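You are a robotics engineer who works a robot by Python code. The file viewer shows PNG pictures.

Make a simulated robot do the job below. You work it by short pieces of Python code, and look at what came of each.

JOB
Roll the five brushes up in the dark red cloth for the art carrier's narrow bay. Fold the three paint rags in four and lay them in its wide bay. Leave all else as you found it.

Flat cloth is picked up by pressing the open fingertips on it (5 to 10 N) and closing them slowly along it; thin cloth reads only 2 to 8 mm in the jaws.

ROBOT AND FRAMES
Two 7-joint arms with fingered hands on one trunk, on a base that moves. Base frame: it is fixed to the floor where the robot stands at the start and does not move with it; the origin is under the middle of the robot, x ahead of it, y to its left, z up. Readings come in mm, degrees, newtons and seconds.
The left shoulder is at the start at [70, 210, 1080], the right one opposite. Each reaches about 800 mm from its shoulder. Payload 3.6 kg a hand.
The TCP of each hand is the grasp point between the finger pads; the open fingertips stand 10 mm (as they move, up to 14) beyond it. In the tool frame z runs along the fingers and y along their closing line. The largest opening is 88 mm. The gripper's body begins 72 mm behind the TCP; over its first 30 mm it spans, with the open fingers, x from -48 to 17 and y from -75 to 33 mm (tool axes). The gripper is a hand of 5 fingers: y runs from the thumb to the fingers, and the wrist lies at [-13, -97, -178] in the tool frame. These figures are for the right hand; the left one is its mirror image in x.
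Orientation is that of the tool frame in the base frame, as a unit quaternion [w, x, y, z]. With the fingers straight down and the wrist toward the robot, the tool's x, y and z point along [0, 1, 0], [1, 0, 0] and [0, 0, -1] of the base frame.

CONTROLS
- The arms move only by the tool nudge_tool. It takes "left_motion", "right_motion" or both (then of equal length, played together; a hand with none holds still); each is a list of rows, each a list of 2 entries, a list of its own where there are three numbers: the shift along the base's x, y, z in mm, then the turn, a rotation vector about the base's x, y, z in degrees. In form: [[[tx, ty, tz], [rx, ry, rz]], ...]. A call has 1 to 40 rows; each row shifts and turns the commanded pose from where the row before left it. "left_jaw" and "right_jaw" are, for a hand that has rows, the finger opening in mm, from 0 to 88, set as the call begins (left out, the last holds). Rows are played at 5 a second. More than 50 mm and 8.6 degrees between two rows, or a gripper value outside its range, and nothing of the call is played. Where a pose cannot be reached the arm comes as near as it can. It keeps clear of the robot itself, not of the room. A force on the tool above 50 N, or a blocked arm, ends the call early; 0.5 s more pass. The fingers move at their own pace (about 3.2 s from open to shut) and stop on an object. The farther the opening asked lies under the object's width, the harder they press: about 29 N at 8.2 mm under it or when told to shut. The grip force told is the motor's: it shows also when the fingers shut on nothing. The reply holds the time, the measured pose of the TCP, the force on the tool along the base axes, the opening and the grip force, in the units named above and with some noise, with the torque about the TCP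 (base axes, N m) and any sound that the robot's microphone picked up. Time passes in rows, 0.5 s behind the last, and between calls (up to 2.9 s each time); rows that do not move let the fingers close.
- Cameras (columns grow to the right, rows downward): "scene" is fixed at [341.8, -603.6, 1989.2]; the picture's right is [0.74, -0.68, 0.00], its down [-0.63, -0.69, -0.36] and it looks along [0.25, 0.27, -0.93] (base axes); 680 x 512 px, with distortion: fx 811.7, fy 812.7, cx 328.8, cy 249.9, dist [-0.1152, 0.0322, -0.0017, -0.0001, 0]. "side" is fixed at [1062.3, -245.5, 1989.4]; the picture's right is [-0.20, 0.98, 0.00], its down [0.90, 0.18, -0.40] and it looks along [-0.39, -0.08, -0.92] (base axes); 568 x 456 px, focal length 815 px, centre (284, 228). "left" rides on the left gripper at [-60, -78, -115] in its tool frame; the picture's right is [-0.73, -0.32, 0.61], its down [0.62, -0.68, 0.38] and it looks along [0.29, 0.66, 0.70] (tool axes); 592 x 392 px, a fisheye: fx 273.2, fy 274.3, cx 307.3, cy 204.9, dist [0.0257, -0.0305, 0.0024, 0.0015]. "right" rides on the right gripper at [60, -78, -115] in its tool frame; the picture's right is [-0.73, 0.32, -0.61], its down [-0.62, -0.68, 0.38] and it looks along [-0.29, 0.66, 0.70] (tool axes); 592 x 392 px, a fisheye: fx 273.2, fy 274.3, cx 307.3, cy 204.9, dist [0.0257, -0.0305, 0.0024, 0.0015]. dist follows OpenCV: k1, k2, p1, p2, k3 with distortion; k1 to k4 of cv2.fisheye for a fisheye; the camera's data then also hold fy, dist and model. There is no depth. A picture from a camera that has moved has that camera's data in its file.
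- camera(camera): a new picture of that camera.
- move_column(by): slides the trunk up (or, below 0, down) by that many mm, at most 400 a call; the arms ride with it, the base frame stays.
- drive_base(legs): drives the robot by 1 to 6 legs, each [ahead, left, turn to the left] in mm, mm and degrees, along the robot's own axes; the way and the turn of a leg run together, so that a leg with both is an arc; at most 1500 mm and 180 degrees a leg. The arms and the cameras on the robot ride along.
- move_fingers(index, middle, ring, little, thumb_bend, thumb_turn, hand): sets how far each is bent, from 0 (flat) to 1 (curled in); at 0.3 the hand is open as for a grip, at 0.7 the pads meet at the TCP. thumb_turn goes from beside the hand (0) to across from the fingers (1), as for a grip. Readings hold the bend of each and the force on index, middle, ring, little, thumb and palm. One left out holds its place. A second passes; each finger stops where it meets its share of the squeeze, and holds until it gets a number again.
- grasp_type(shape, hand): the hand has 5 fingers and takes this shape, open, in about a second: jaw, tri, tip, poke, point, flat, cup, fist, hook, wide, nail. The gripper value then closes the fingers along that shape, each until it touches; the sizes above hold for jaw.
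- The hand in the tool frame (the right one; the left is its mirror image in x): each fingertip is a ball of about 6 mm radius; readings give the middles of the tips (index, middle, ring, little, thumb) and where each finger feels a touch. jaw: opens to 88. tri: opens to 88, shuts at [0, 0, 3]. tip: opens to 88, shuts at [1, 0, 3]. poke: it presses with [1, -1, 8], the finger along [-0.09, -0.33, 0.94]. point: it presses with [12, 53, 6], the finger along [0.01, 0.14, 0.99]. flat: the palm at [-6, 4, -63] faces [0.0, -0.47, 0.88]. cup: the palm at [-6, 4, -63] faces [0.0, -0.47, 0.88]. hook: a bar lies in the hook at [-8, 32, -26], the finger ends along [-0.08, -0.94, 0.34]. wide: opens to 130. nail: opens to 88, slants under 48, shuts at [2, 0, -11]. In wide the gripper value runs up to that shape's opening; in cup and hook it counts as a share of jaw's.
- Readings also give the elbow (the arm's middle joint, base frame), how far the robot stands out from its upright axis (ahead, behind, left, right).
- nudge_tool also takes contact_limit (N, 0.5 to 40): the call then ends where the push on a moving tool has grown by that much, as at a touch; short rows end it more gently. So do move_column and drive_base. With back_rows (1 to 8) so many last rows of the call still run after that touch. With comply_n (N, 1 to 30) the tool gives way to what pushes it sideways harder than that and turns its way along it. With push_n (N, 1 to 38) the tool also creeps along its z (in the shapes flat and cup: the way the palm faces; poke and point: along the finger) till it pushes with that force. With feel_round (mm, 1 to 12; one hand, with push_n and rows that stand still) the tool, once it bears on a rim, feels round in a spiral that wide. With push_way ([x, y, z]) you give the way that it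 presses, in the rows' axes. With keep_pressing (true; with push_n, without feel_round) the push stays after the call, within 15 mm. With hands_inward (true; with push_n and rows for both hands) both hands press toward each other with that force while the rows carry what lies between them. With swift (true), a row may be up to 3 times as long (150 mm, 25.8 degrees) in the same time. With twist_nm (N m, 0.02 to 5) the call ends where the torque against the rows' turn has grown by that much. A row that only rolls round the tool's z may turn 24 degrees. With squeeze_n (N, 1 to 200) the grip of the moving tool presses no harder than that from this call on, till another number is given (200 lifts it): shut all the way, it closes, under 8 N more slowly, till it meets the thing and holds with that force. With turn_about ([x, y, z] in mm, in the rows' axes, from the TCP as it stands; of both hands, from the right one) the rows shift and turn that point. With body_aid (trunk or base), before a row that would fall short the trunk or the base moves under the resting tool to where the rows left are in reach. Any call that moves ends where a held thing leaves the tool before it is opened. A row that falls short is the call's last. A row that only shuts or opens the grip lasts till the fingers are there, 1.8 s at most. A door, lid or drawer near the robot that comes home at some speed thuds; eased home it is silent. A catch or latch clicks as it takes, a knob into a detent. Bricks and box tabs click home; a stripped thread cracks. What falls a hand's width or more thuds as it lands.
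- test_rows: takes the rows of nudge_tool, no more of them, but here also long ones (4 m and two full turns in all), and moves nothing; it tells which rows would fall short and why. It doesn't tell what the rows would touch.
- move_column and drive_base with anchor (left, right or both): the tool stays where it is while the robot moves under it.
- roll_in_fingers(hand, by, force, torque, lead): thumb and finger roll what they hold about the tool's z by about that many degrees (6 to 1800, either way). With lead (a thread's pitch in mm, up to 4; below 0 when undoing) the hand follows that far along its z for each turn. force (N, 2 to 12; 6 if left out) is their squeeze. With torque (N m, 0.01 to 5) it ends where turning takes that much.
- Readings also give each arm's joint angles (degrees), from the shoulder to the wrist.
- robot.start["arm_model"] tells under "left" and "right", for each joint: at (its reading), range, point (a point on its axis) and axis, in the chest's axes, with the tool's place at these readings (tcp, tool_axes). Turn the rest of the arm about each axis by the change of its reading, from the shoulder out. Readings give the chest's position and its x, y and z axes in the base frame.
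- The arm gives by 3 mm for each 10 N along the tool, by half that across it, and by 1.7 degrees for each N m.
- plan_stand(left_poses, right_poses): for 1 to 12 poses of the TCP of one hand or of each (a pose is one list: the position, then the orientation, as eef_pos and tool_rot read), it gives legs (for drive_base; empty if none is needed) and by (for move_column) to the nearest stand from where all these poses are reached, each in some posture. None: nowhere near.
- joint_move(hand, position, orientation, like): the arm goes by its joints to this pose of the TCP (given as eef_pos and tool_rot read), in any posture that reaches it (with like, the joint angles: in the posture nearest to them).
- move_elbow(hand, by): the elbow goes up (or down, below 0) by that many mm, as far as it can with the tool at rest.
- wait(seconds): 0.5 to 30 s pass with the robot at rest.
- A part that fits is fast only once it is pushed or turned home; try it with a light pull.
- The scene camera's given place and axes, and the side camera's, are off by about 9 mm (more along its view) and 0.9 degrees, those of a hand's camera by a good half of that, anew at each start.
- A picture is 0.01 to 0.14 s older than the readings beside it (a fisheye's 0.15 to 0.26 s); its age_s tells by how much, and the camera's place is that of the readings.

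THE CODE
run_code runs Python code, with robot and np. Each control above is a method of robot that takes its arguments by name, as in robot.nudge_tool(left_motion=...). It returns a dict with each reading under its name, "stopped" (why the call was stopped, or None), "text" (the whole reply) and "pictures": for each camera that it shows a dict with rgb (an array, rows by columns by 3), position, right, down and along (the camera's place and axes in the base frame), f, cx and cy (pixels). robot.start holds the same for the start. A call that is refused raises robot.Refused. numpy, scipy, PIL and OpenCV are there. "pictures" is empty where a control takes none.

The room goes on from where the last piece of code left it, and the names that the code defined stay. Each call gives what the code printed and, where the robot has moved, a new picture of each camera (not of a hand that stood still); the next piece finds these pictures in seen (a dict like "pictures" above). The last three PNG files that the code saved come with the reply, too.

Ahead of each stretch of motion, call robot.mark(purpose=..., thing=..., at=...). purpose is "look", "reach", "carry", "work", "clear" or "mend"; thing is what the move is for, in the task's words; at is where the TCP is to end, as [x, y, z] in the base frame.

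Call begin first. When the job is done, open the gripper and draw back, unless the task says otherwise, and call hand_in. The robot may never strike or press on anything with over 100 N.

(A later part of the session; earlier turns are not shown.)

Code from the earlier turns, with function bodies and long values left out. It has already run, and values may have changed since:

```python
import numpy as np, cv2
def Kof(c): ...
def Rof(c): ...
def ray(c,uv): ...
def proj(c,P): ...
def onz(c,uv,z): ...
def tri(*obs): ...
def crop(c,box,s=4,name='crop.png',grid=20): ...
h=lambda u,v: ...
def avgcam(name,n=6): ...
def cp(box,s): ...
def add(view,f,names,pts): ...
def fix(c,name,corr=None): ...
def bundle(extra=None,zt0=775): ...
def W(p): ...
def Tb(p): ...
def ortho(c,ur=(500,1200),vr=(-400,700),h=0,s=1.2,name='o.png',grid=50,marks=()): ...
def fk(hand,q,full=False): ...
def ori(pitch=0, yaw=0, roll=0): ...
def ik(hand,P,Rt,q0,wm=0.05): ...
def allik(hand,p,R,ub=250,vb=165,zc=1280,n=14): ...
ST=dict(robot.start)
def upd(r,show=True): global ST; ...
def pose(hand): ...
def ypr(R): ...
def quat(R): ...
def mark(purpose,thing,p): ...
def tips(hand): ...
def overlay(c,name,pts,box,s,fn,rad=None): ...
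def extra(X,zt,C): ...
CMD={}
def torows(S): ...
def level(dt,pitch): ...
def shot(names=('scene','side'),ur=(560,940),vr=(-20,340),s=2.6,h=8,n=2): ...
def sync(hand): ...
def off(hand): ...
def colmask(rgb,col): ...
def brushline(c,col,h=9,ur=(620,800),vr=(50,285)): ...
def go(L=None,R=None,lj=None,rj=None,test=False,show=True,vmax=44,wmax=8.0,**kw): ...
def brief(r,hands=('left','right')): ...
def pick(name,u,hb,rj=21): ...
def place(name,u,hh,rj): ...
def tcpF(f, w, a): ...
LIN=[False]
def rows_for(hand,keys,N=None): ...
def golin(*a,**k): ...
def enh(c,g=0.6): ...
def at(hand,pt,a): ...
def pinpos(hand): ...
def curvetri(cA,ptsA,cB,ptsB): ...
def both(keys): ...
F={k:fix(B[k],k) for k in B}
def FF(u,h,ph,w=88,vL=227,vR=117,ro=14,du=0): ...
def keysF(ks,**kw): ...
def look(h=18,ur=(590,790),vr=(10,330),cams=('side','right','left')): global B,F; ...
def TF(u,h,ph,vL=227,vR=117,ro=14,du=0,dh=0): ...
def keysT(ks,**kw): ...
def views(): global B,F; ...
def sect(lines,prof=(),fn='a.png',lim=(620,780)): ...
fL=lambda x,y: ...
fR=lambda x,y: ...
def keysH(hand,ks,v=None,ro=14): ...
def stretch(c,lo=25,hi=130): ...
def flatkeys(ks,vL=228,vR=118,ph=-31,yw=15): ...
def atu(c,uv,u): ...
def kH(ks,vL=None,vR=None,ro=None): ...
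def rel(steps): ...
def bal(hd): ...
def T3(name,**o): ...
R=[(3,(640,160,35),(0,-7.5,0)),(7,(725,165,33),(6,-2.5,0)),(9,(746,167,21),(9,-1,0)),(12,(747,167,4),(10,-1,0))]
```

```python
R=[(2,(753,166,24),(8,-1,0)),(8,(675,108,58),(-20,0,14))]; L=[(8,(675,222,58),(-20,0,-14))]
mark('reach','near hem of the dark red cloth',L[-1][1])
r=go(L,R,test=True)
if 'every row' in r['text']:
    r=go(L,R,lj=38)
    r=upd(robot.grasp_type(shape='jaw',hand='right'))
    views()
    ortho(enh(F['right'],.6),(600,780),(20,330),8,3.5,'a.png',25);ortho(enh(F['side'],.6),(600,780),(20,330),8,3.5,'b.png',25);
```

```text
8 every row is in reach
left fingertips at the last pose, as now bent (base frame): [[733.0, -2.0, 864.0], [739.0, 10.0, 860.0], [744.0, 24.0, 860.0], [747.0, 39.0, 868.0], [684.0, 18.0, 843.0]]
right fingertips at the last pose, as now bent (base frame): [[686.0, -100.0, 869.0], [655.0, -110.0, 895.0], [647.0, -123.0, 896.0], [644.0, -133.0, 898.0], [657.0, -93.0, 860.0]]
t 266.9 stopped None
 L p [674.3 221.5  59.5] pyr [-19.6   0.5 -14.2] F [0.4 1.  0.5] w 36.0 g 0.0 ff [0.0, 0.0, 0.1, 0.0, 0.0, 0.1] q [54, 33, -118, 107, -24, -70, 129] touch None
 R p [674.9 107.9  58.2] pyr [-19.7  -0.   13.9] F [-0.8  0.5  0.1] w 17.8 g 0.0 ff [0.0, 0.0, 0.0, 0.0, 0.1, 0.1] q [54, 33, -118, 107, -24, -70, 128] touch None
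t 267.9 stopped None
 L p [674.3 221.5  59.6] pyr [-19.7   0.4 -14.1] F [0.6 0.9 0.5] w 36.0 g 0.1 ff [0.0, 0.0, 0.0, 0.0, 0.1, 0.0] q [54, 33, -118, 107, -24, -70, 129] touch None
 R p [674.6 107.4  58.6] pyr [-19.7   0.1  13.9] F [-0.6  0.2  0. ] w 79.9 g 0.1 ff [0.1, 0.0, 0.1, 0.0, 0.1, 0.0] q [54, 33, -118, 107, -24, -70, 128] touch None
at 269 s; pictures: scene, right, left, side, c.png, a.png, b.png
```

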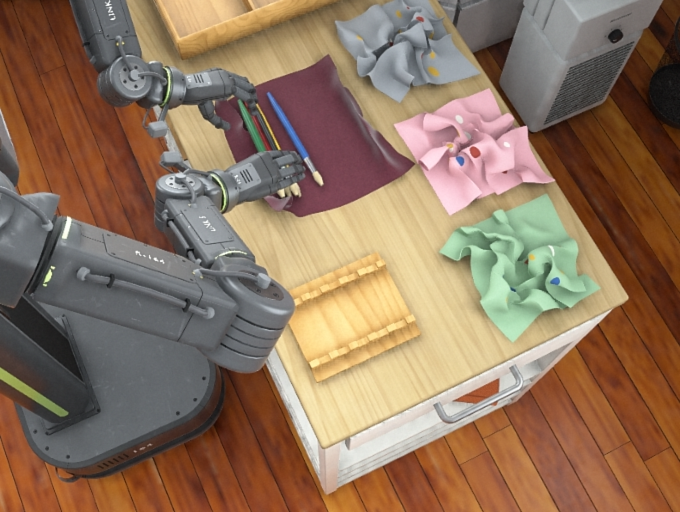

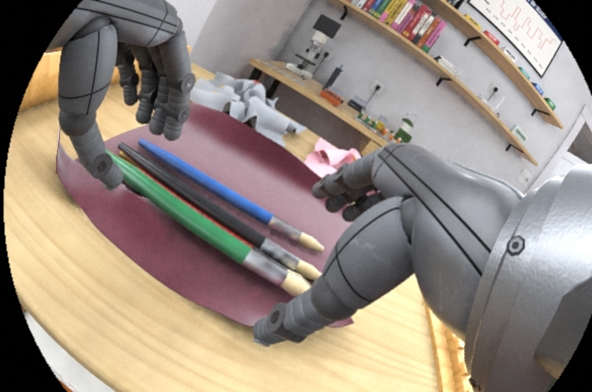

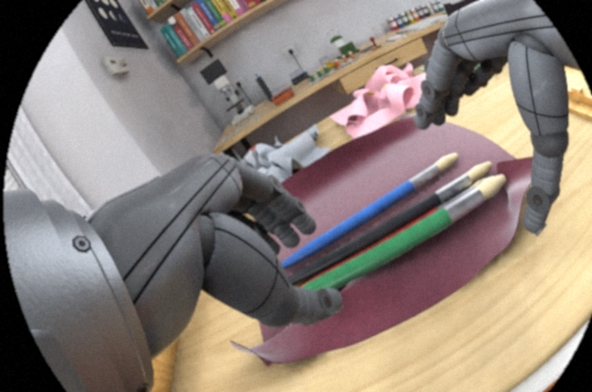

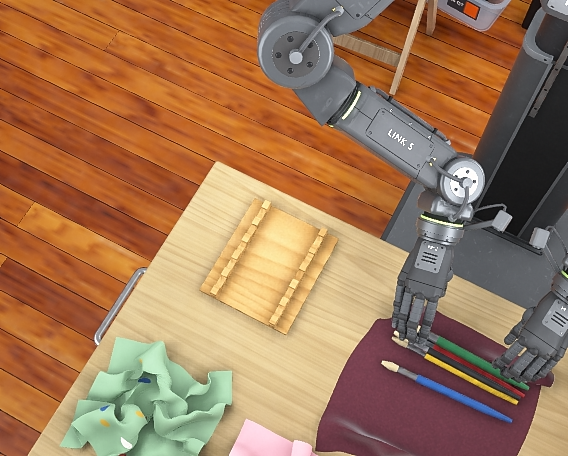

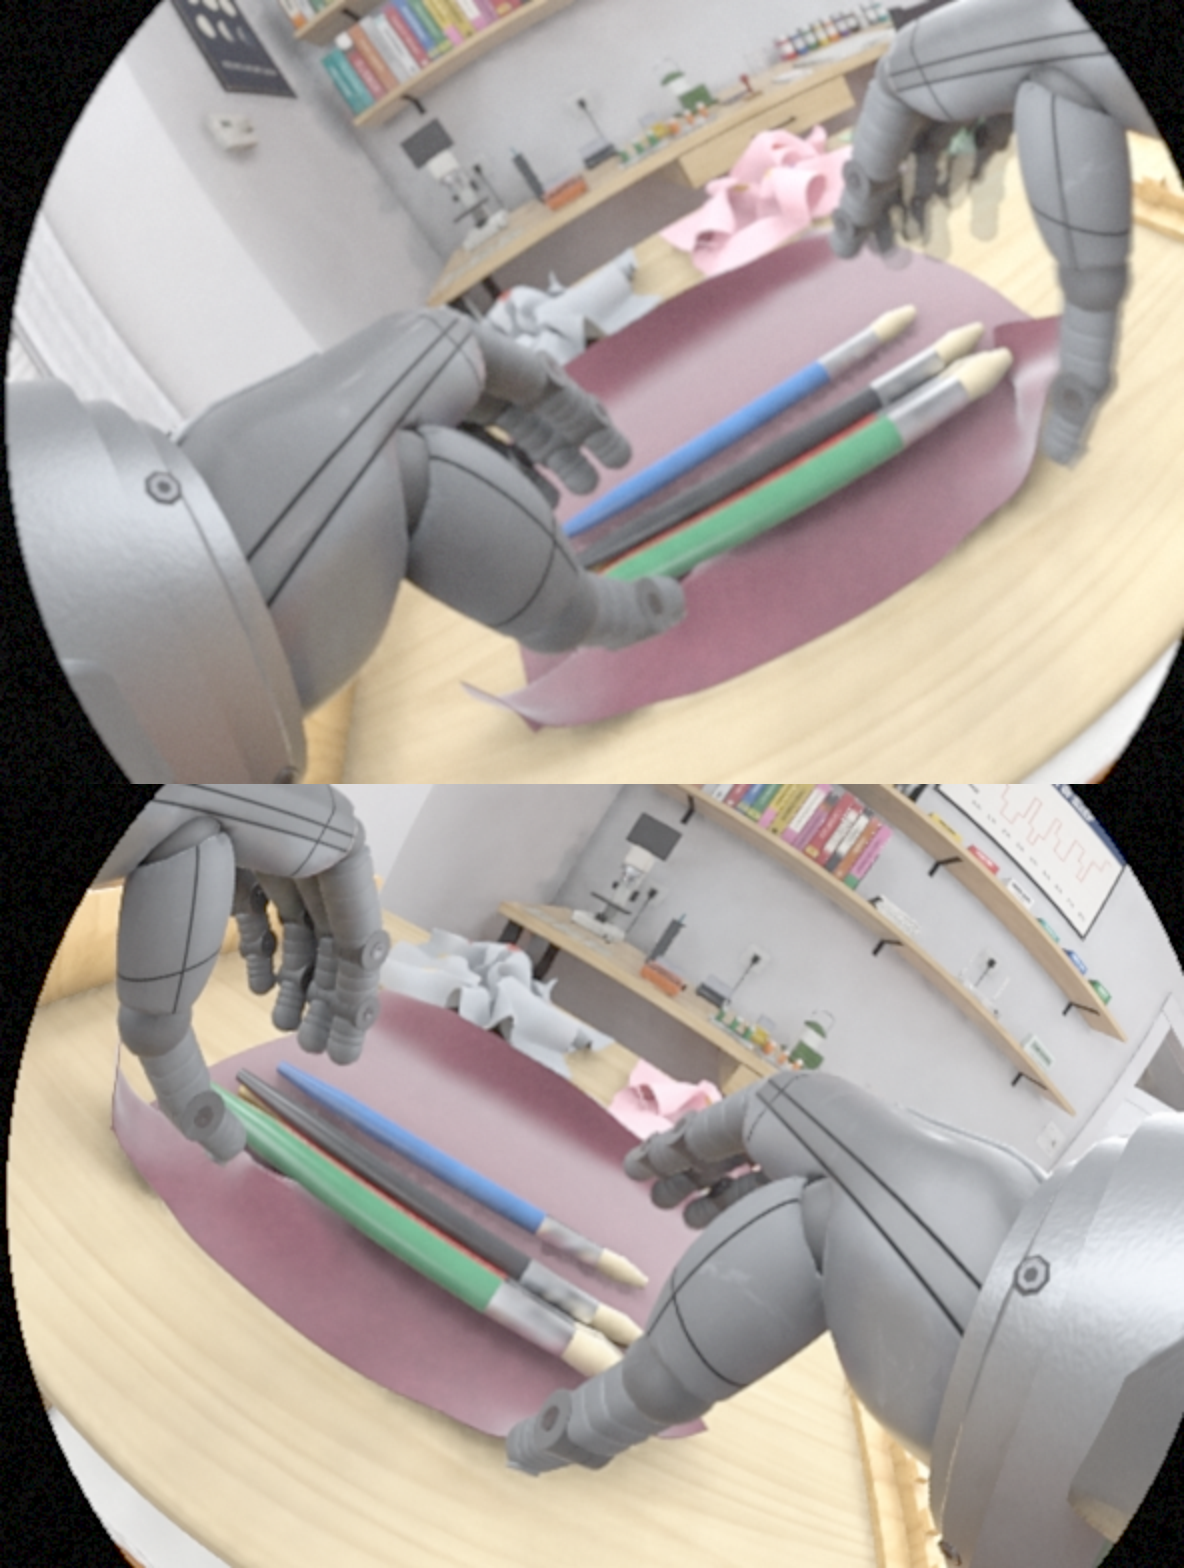

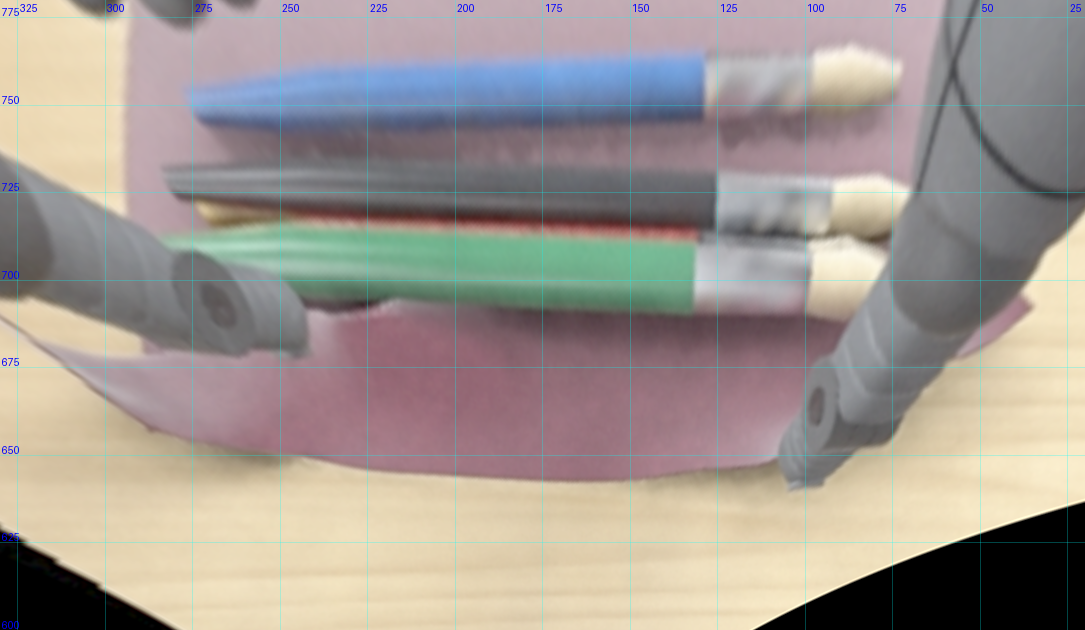

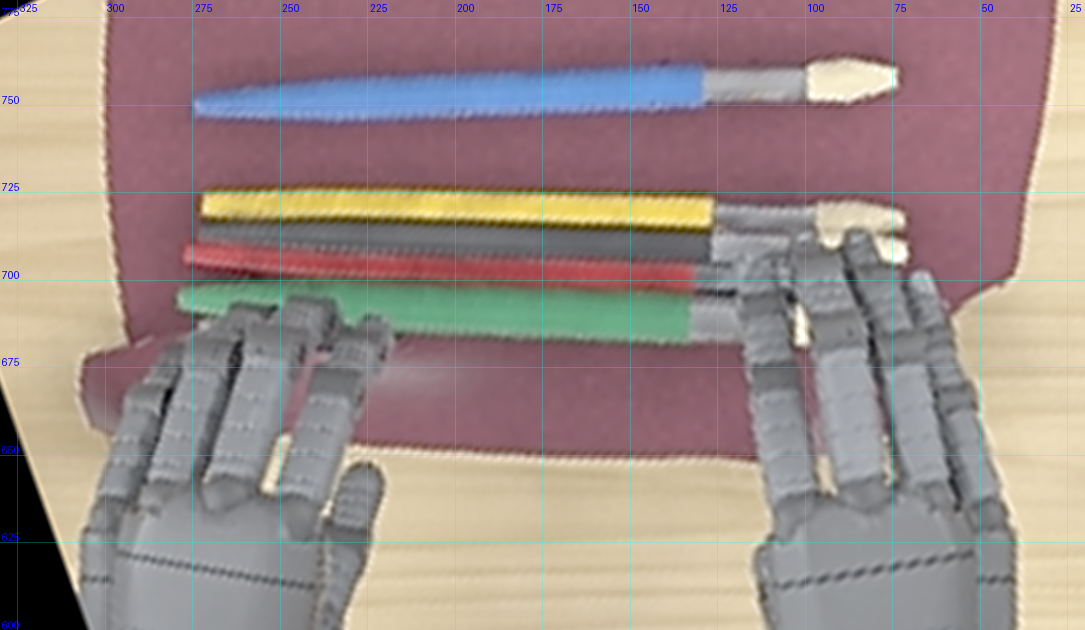

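```python
VL,VR,RO=226,116,14
def kTh(ks,vL=None,vR=None,ro=None):   # keys by thumb tip: (row,u,h,pitch,w[,duLeft])
    vL=VL if vL is None else vL; vR=VR if vR is None else vR; ro=RO if ro is None else ro
    L=[];R=[]
    for k,u,h,ph,w,*o in ks:
        for K,v,s,du in ((L,vL,-1,o[0] if o else 0),(R,vR,1,0)):
            a=(ph,0,s*ro); K.append((k,np.array([u+du,v,h])-ori(*a)@np.array([0,-(w/2+6.5),2.3]),a))
    return L,R
def kFi(ks,vL=None,vR=None,ro=None):   # keys by middle fingertip: (row,u,h,pitch,w[,duLeft]); v is the TCP's
    vL=VL if vL is None else vL; vR=VR if vR is None else vR; ro=RO if ro is None else ro
    L=[];R=[]
    for k,u,h,ph,w,*o in ks:
        for K,v,s,du in ((L,vL,-1,o[0] if o else 0),(R,vR,1,0)):
            a=(ph,0,s*ro); d=ori(*a)@np.array([-9*s,w/2+6.5,3.]); d[1]=0; K.append((k,np.array([u+du,v,h])-d,a))
    return L,R
L,R=kFi([(5,768,45,-2,88),(8,771,20,6,88),(10,769,13.5,7,88,-3),(14,744,13.5,7,88,2)])
mark('mend','roll the blue brush back to the others',L[-1][1])
r=go(L,R,test=True)
if 'every row' in r['text']:
    r=go(L,R,lj=88,rj=88)
    print(tips('left').round(1)); print(tips('right').round(1))
    views()
```

```text
14 every row is in reach
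left fingertips at the last pose, as now bent (base frame): [[753.0, -4.0, 817.0], [756.0, 9.0, 813.0], [762.0, 23.0, 814.0], [768.0, 37.0, 821.0], [707.0, 15.0, 823.0]]
right fingertips at the last pose, as now bent (base frame): [[746.0, -105.0, 814.0], [741.0, -118.0, 810.0], [738.0, -132.0, 809.0], [731.0, -147.0, 822.0], [650.0, -81.0, 826.0]]
t 272.7 stopped None
 L p [695.8 225.6  26. ] pyr [  7.2   0.4 -13.7] F [ 1.1 -1.5  1.1] w 82.1 g 0.0 ff [0.0, 0.1, 0.0, 0.0, 0.1, 0.0] q [64, 30, -119, 97, 16, -47, 116] touch None
 R p [694.8 115.5  24.5] pyr [ 7.5  0.1 13.9] F [ 0.3  0.8 -0.5] w 80.9 g 0.0 ff [0.0, 0.0, 0.0, 0.1, 0.1, 0.1] q [64, 28, -118, 95, 17, -47, 115] touch None
[[744.6 220.6  19.4]
 [744.6 234.8  14.6]
 [743.6 248.5  15.5]
 [744.  264.8  27.1]
 [645.  224.1  30.7]]
[[744.  120.7  17. ]
 [741.9 107.9  13.1]
 [744.9  93.4  12.1]
 [743.7  77.3  24.6]
 [644.6 116.1  30.1]]
at 274 s; pictures: scene, right, left, side, a.png, b.png, c.png
```

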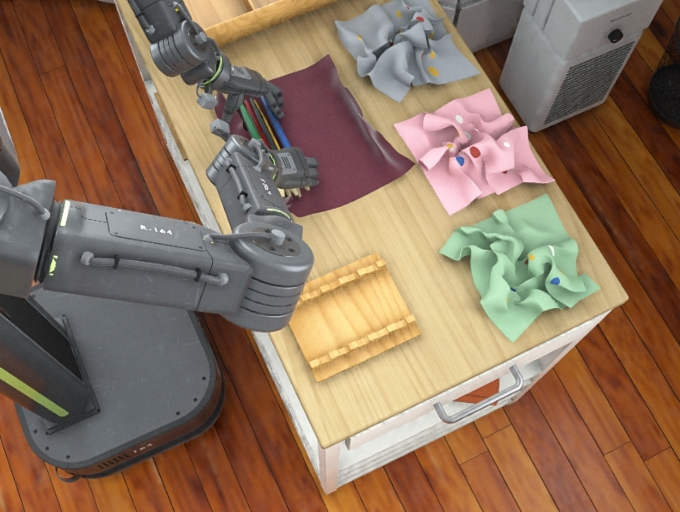

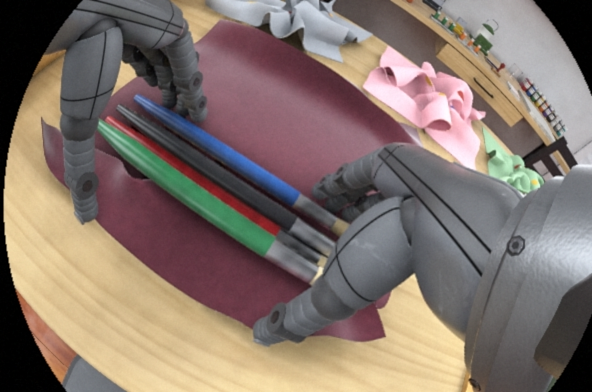

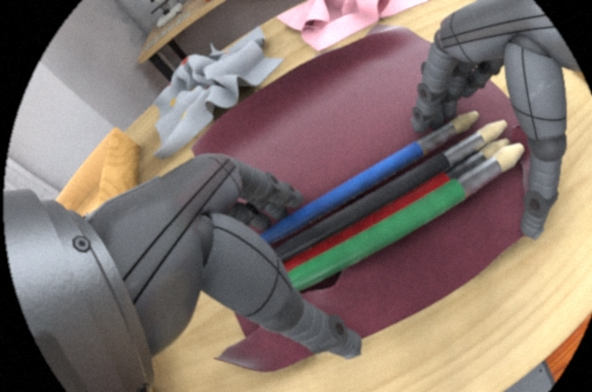

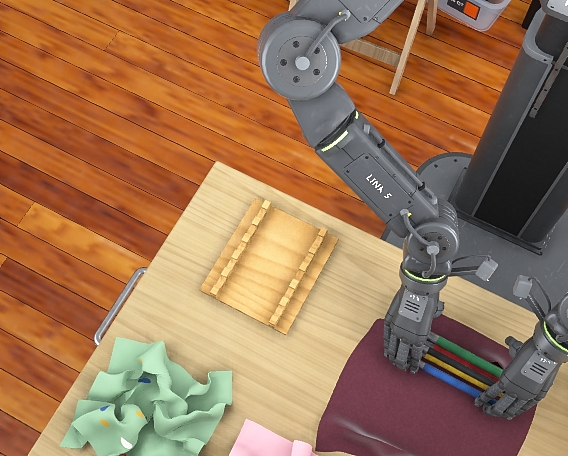

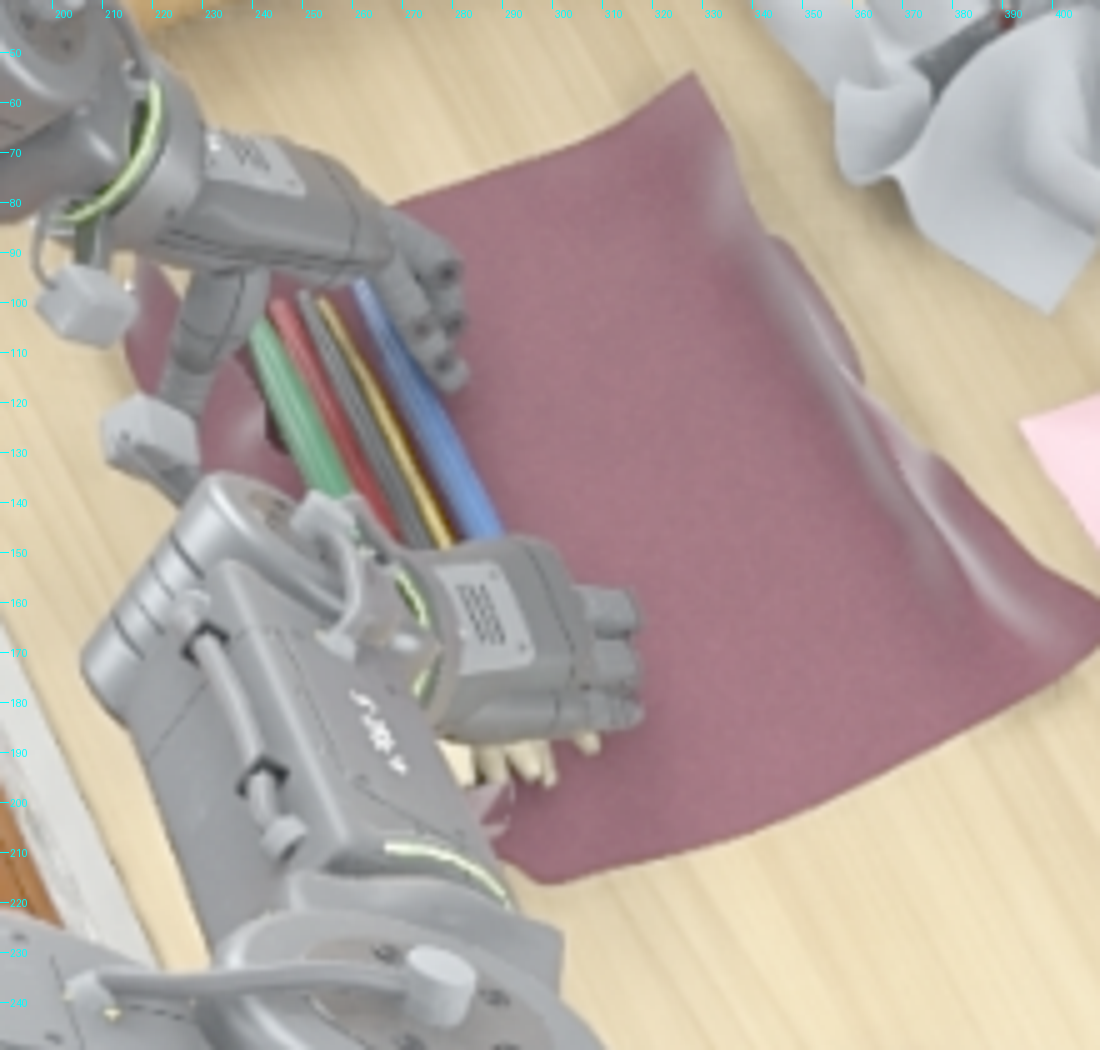

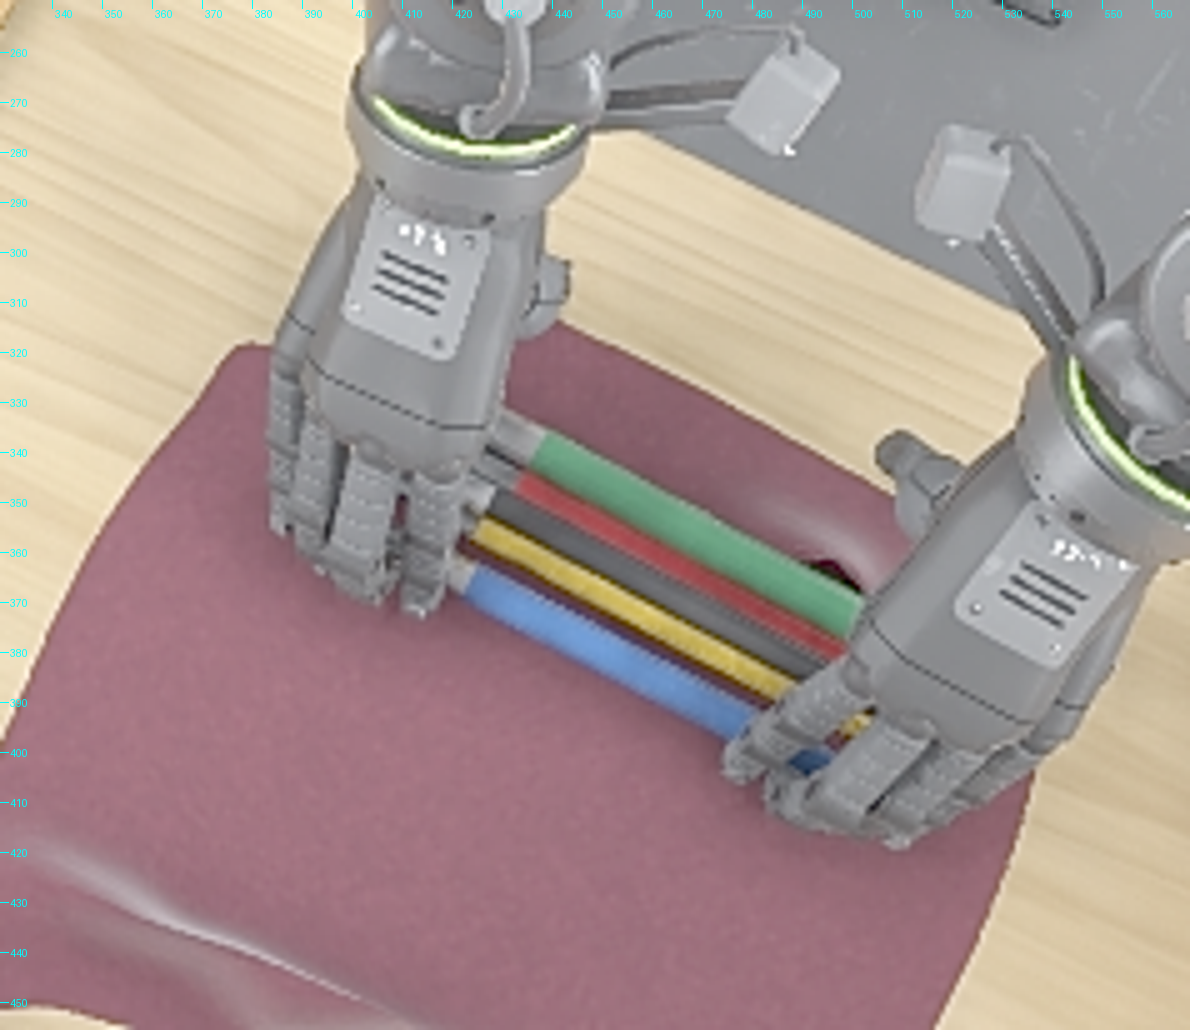

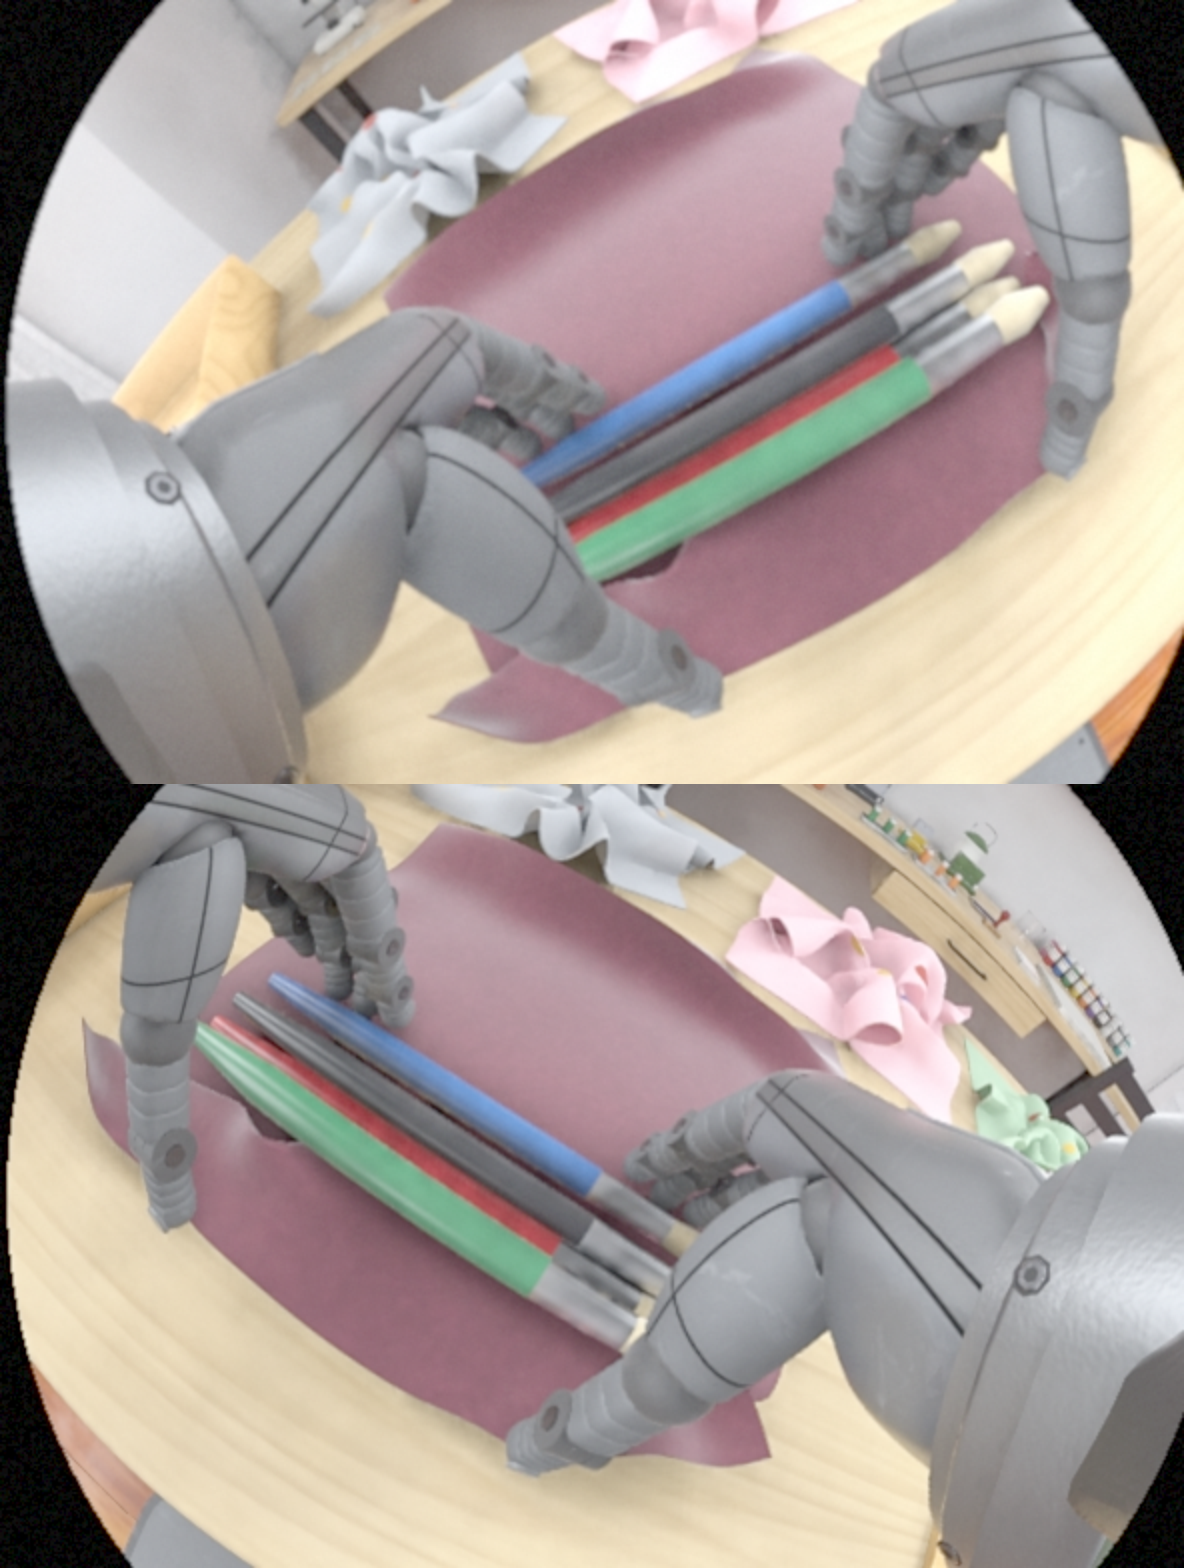

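```python
L,R=kTh([(2,650,32,-6,77),(8,650,31,-15,45),(14,651,25,-18,13),(17,651.5,14,-18,13,1)])
mark('mend','draw the near end of the dark red cloth flat',L[-1][1])
r=go(L,R,lj=13,rj=13)
print(tips('left').round(1)); print(tips('right').round(1))
views()
ortho(enh(F['right'],.6),(600,780),(20,330),5,3.5,'a.png',25);ortho(enh(F['left'],.6),(600,780),(20,330),5,3.5,'b.png',25);
```

```text
t 278.3 stopped None
 L p [663.1 226.5  21.4] pyr [-17.6   0.4 -14.3] F [ 0.1 -0.5  1.3] w 11.8 g 0.1 ff [0.0, 0.0, 0.1, 0.0, 0.1, 0.0] q [50, 32, -119, 101, -27, -67, 132] touch None
 R p [663.2 114.7  20.1] pyr [-17.4   0.1  14. ] F [-0.7  0.5  0.6] w 12.5 g 0.1 ff [0.1, 0.1, 0.0, 0.0, 0.1, 0.0] q [50, 30, -118, 100, -25, -67, 131] touch None
[[675.1 221.4  23.2]
 [676.5 234.6  20.5]
 [676.8 248.7  19.9]
 [676.8 264.3  26.5]
 [652.  225.8  15. ]]
[[675.7 119.9  22.6]
 [677.4 106.   19.1]
 [677.2  91.9  17.7]
 [676.5  76.5  27.2]
 [650.7 115.5  13.4]]
at 278 s; pictures: scene, right, left, side, c.png, a.png, b.png
```

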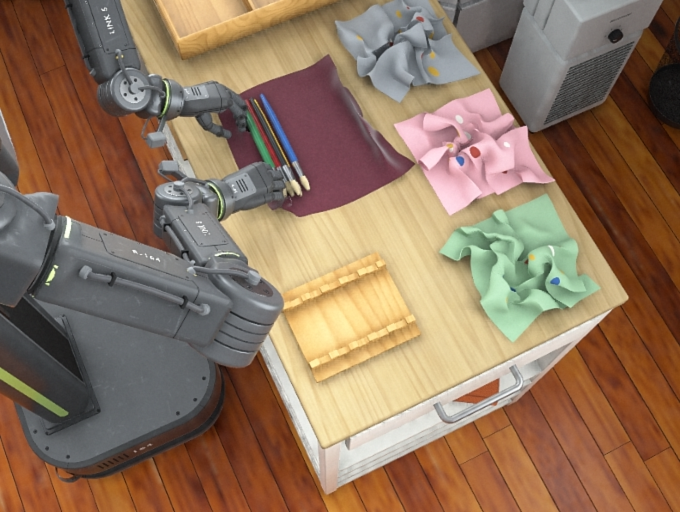

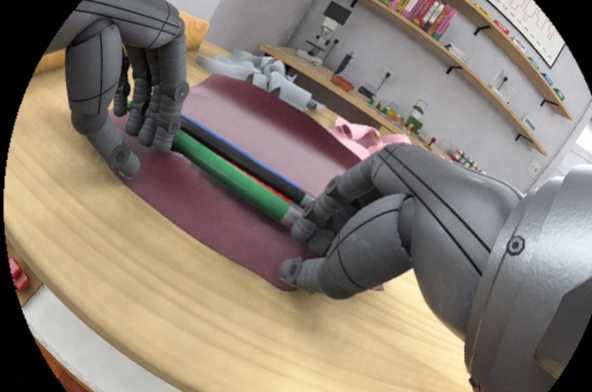

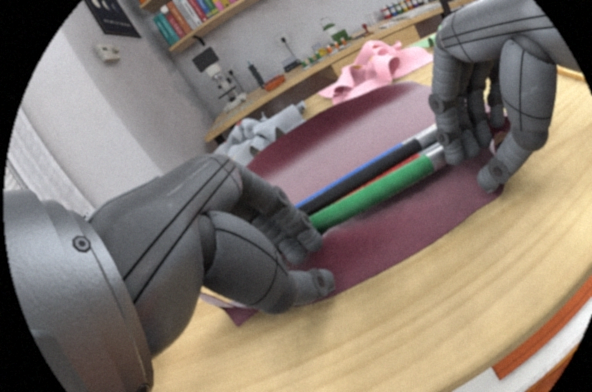

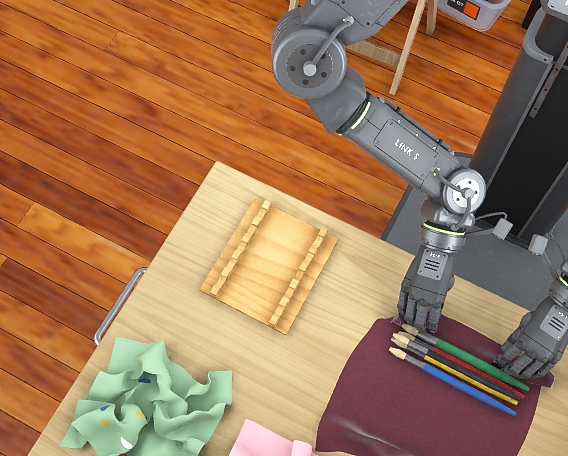

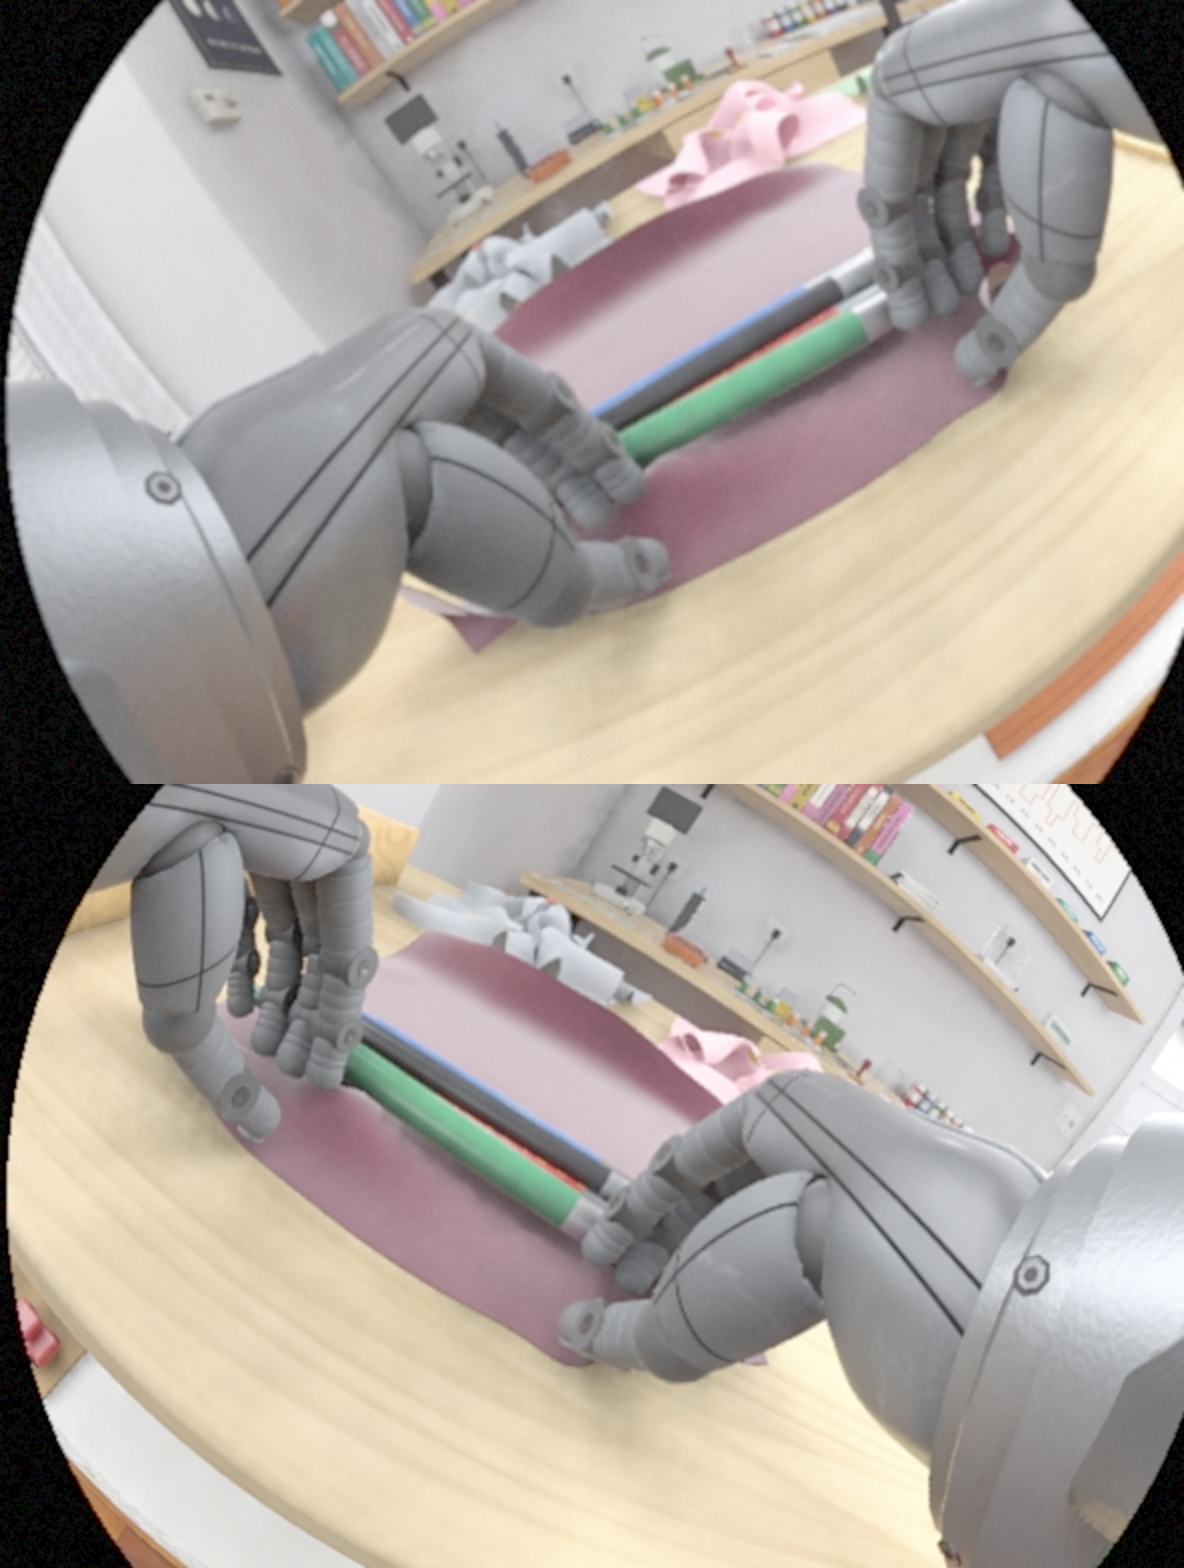

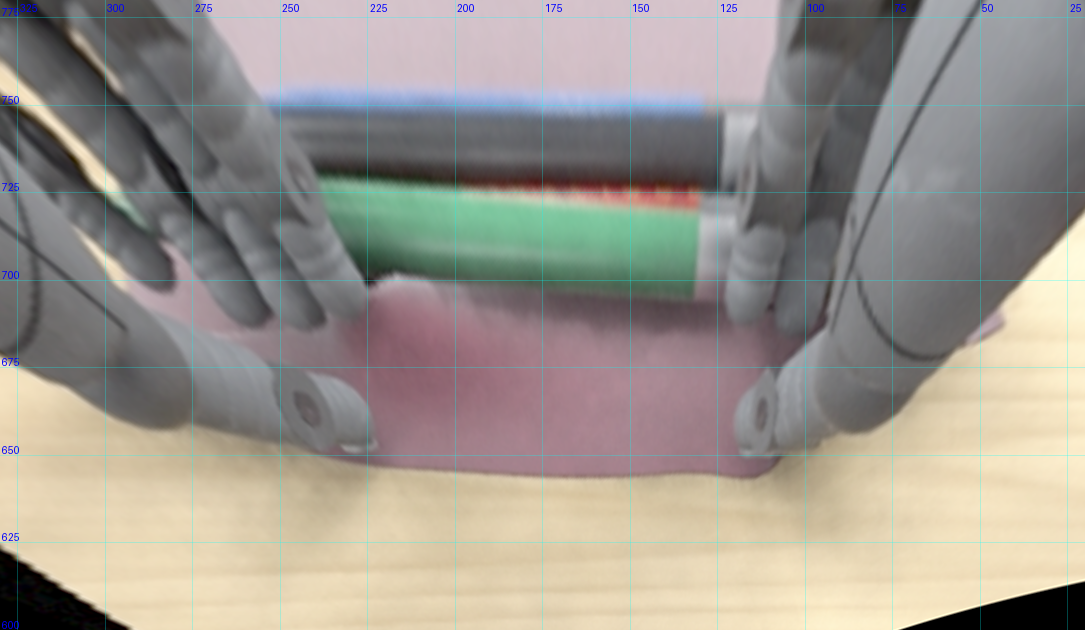

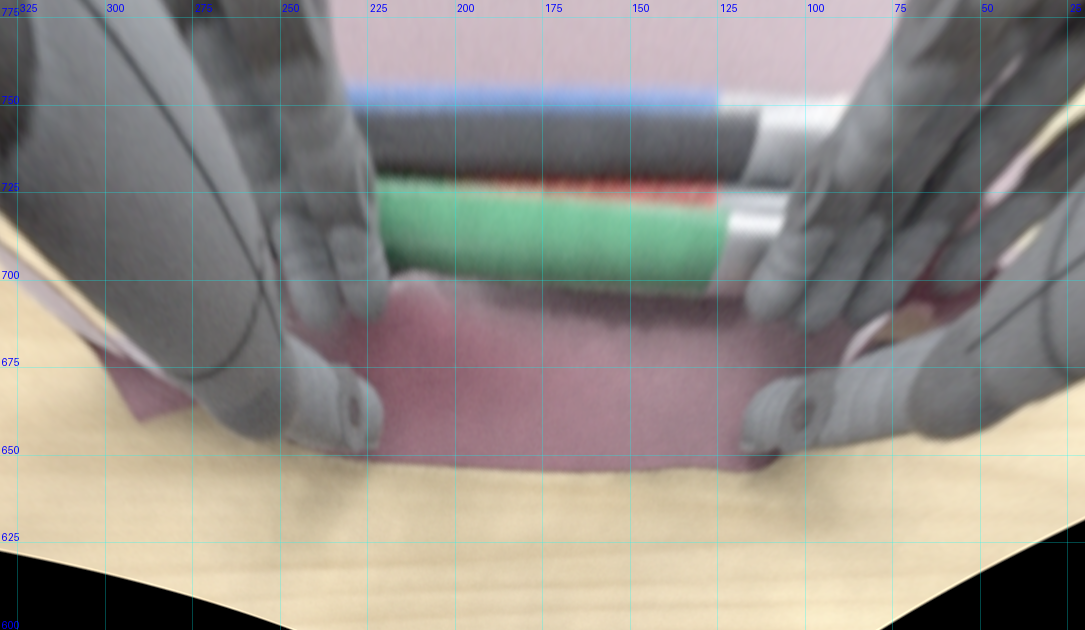

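```python
L,R=kTh([(2,651.5,12.5,-28,12.5,0.5),(5,651.5,12.5,-28,12.5,0.5)])
r=golin(L,R,push_n=3)
print(tips('left').round(1)); print(tips('right').round(1)); print(bal('left'),bal('right'))
def relkeys(hand,K,K0):
    # rows from the keys, relative to the nominal start K0
    sv=CMD[hand]; CMD[hand]=(np.array(K0[1],float),np.array(K0[2],float)); LIN[0]=True
    try: rows,_=rows_for(hand,K)
    finally: LIN[0]=False; CMD[hand]=sv
    return rows
ks=[]
for k in range(1,14):
    w=min(74,12.5+5.4*max(k-0.5,0)); D=w+13; ph=-min(28,np.degrees(np.arcsin(13.0/D)))
    ks.append((k,674.5-D*np.cos(np.radians(ph)),12.5,ph,w))
print(np.round(ks,1))
L1,R1=kTh(ks); L0,R0=kTh([(0,651.5,12.5,-28,12.5)])
```

```text
t 279.5 stopped None
 L p [662.  226.1  20.2] pyr [-27.9   0.3 -14. ] F [-0.6 -0.2  2.3] w 12.0 g 0.0 ff [0.0, 0.1, 0.1, 0.0, 0.0, 0.1] q [45, 30, -119, 96, -39, -73, 135] touch None
 R p [662.1 115.   19.6] pyr [-27.6   0.   14.1] F [-1.2 -0.1  1.3] w 13.2 g 0.1 ff [0.0, 0.0, 0.0, 0.1, 0.0, 0.1] q [45, 28, -119, 96, -38, -73, 134] touch None
[[673.4 220.9  24.1]
 [675.3 234.1  21.7]
 [675.7 248.3  21.3]
 [674.5 263.8  27.8]
 [652.2 225.2  11.8]]
[[674.  120.2  24.3]
 [676.2 106.3  21.2]
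 [676.2  92.2  19.7]
 [673.9  76.8  28.9]
 [653.1 115.8  12. ]]
(array([-0.6, -0.2,  2.3]), array([0., 0., 0.]), np.float64(-9.3)) (array([-1.2, -0.1,  1.3]), array([ 0. , -0.1,  0.1]), np.float64(78.5))
[[  1.  649.5  12.5 -27.5  15.2]
 [  2.  643.5  12.5 -22.8  20.6]
 [  3.  637.7  12.5 -19.5  26. ]
 [  4.  632.   12.5 -17.   31.4]
 [  5.  626.4  12.5 -15.1  36.8]
 [  6.  620.9  12.5 -13.6  42.2]
 [  7.  615.3  12.5 -12.4  47.6]
 [  8.  609.8  12.5 -11.4  53. ]
 [  9.  604.3  12.5 -10.5  58.4]
 [ 10.  598.8  12.5  -9.7  63.8]
 [ 11.  593.3  12.5  -9.1  69.2]
 [ 12.  588.5  12.5  -8.6  74. ]
 [ 13.  588.5  12.5  -8.6  74. ]]
at 280 s; pictures: scene, right, left, side
```

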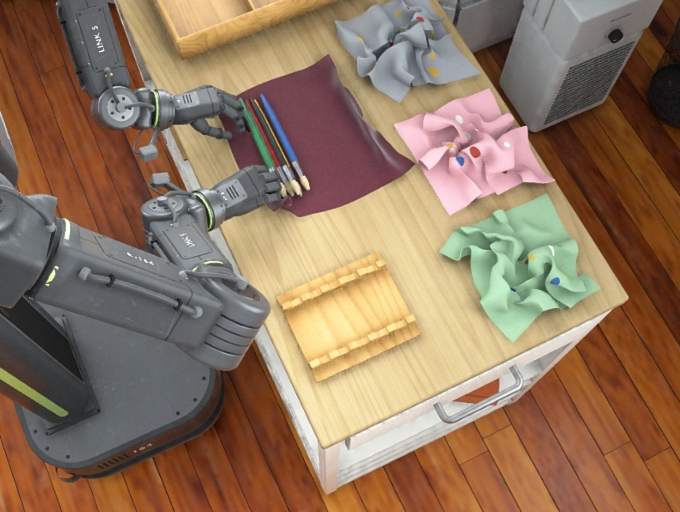

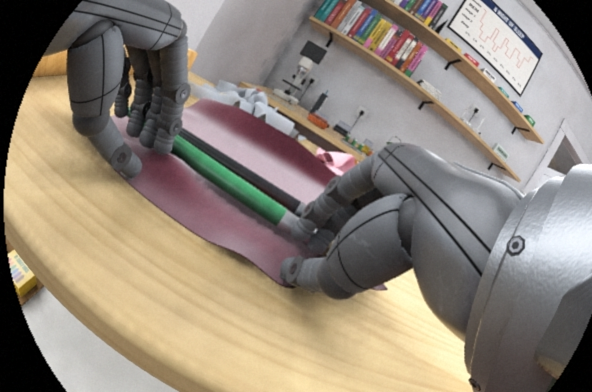

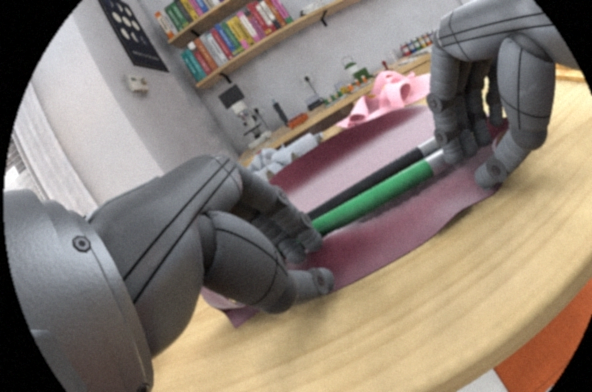

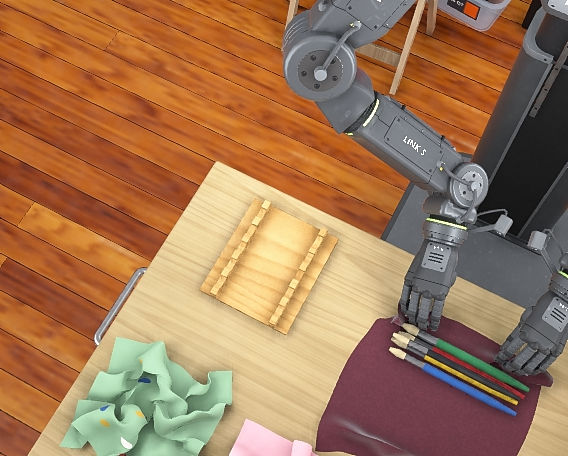

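```python
rl=relkeys('left',L1,L0[0]); rr=relkeys('right',R1,R0[0])
for rows in (rl,rr): rows[0][0]=list(np.array(rows[0][0])+[0,0,-0.8])
t=robot.test_rows(left_motion=rl,right_motion=rr); print(t['text'][:200])
if 'every row' in t['text']:
    r=upd(robot.nudge_tool(left_motion=rl,right_motion=rr,left_jaw=74,right_jaw=74,push_n=4)); sync('left');sync('right')
    print(tips('left').round(1)); print(tips('right').round(1)); print(bal('left'),bal('right'))
    views()
    ortho(enh(F['right'],.6),(550,780),(20,330),5,3.5,'a.png',25);ortho(enh(F['scene'],.6),(550,930),(0,330),5,3,'b.png',25);
```

```text
Traceback (most recent call last):
  File "code120", line 7, in relkeys
    try: rows,_=rows_for(hand,K)
                ~~~~~~~~^^^^^^^^
  File "code36", line 12, in rows_for
    return torows(S),S
           ~~~~~~^^^
  File "code14", line 21, in torows
    dR=Rot.from_matrix(ori(*b[3:])@ori(*a[3:]).T).as_rotvec(degrees=True)
                       ~~~^^^^^^^^
  File "code7", line 14, in ori
    return Rot.from_euler('z',yaw,degrees=True).as_matrix()@Rot.from_euler('y',pitch,degrees=True).as_matrix()@Rot.from_euler('x',roll,degrees=True).as_matrix()@R0
           ~~~~~~~~~~~~~~~~~~~~~~~~~~~~~~~~~~~~~~~~~~~~~~~~~~~~~~~~~~~~~~~~~~~~~~~~~~~~~~~~~~~~~~~~~~~~~~~~~~~~~~~~~~~~~~~~~~~~~~~~~~~~~~~~~~~~~~~~~~~~~~~~~~~~~^~~
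ValueError: setting an array element with a sequence. The requested array has an inhomogeneous shape after 2 dimensions. The detected shape was (1, 3) + inhomogeneous part.
at 280 s; pictures: none, as the robot has not moved
```

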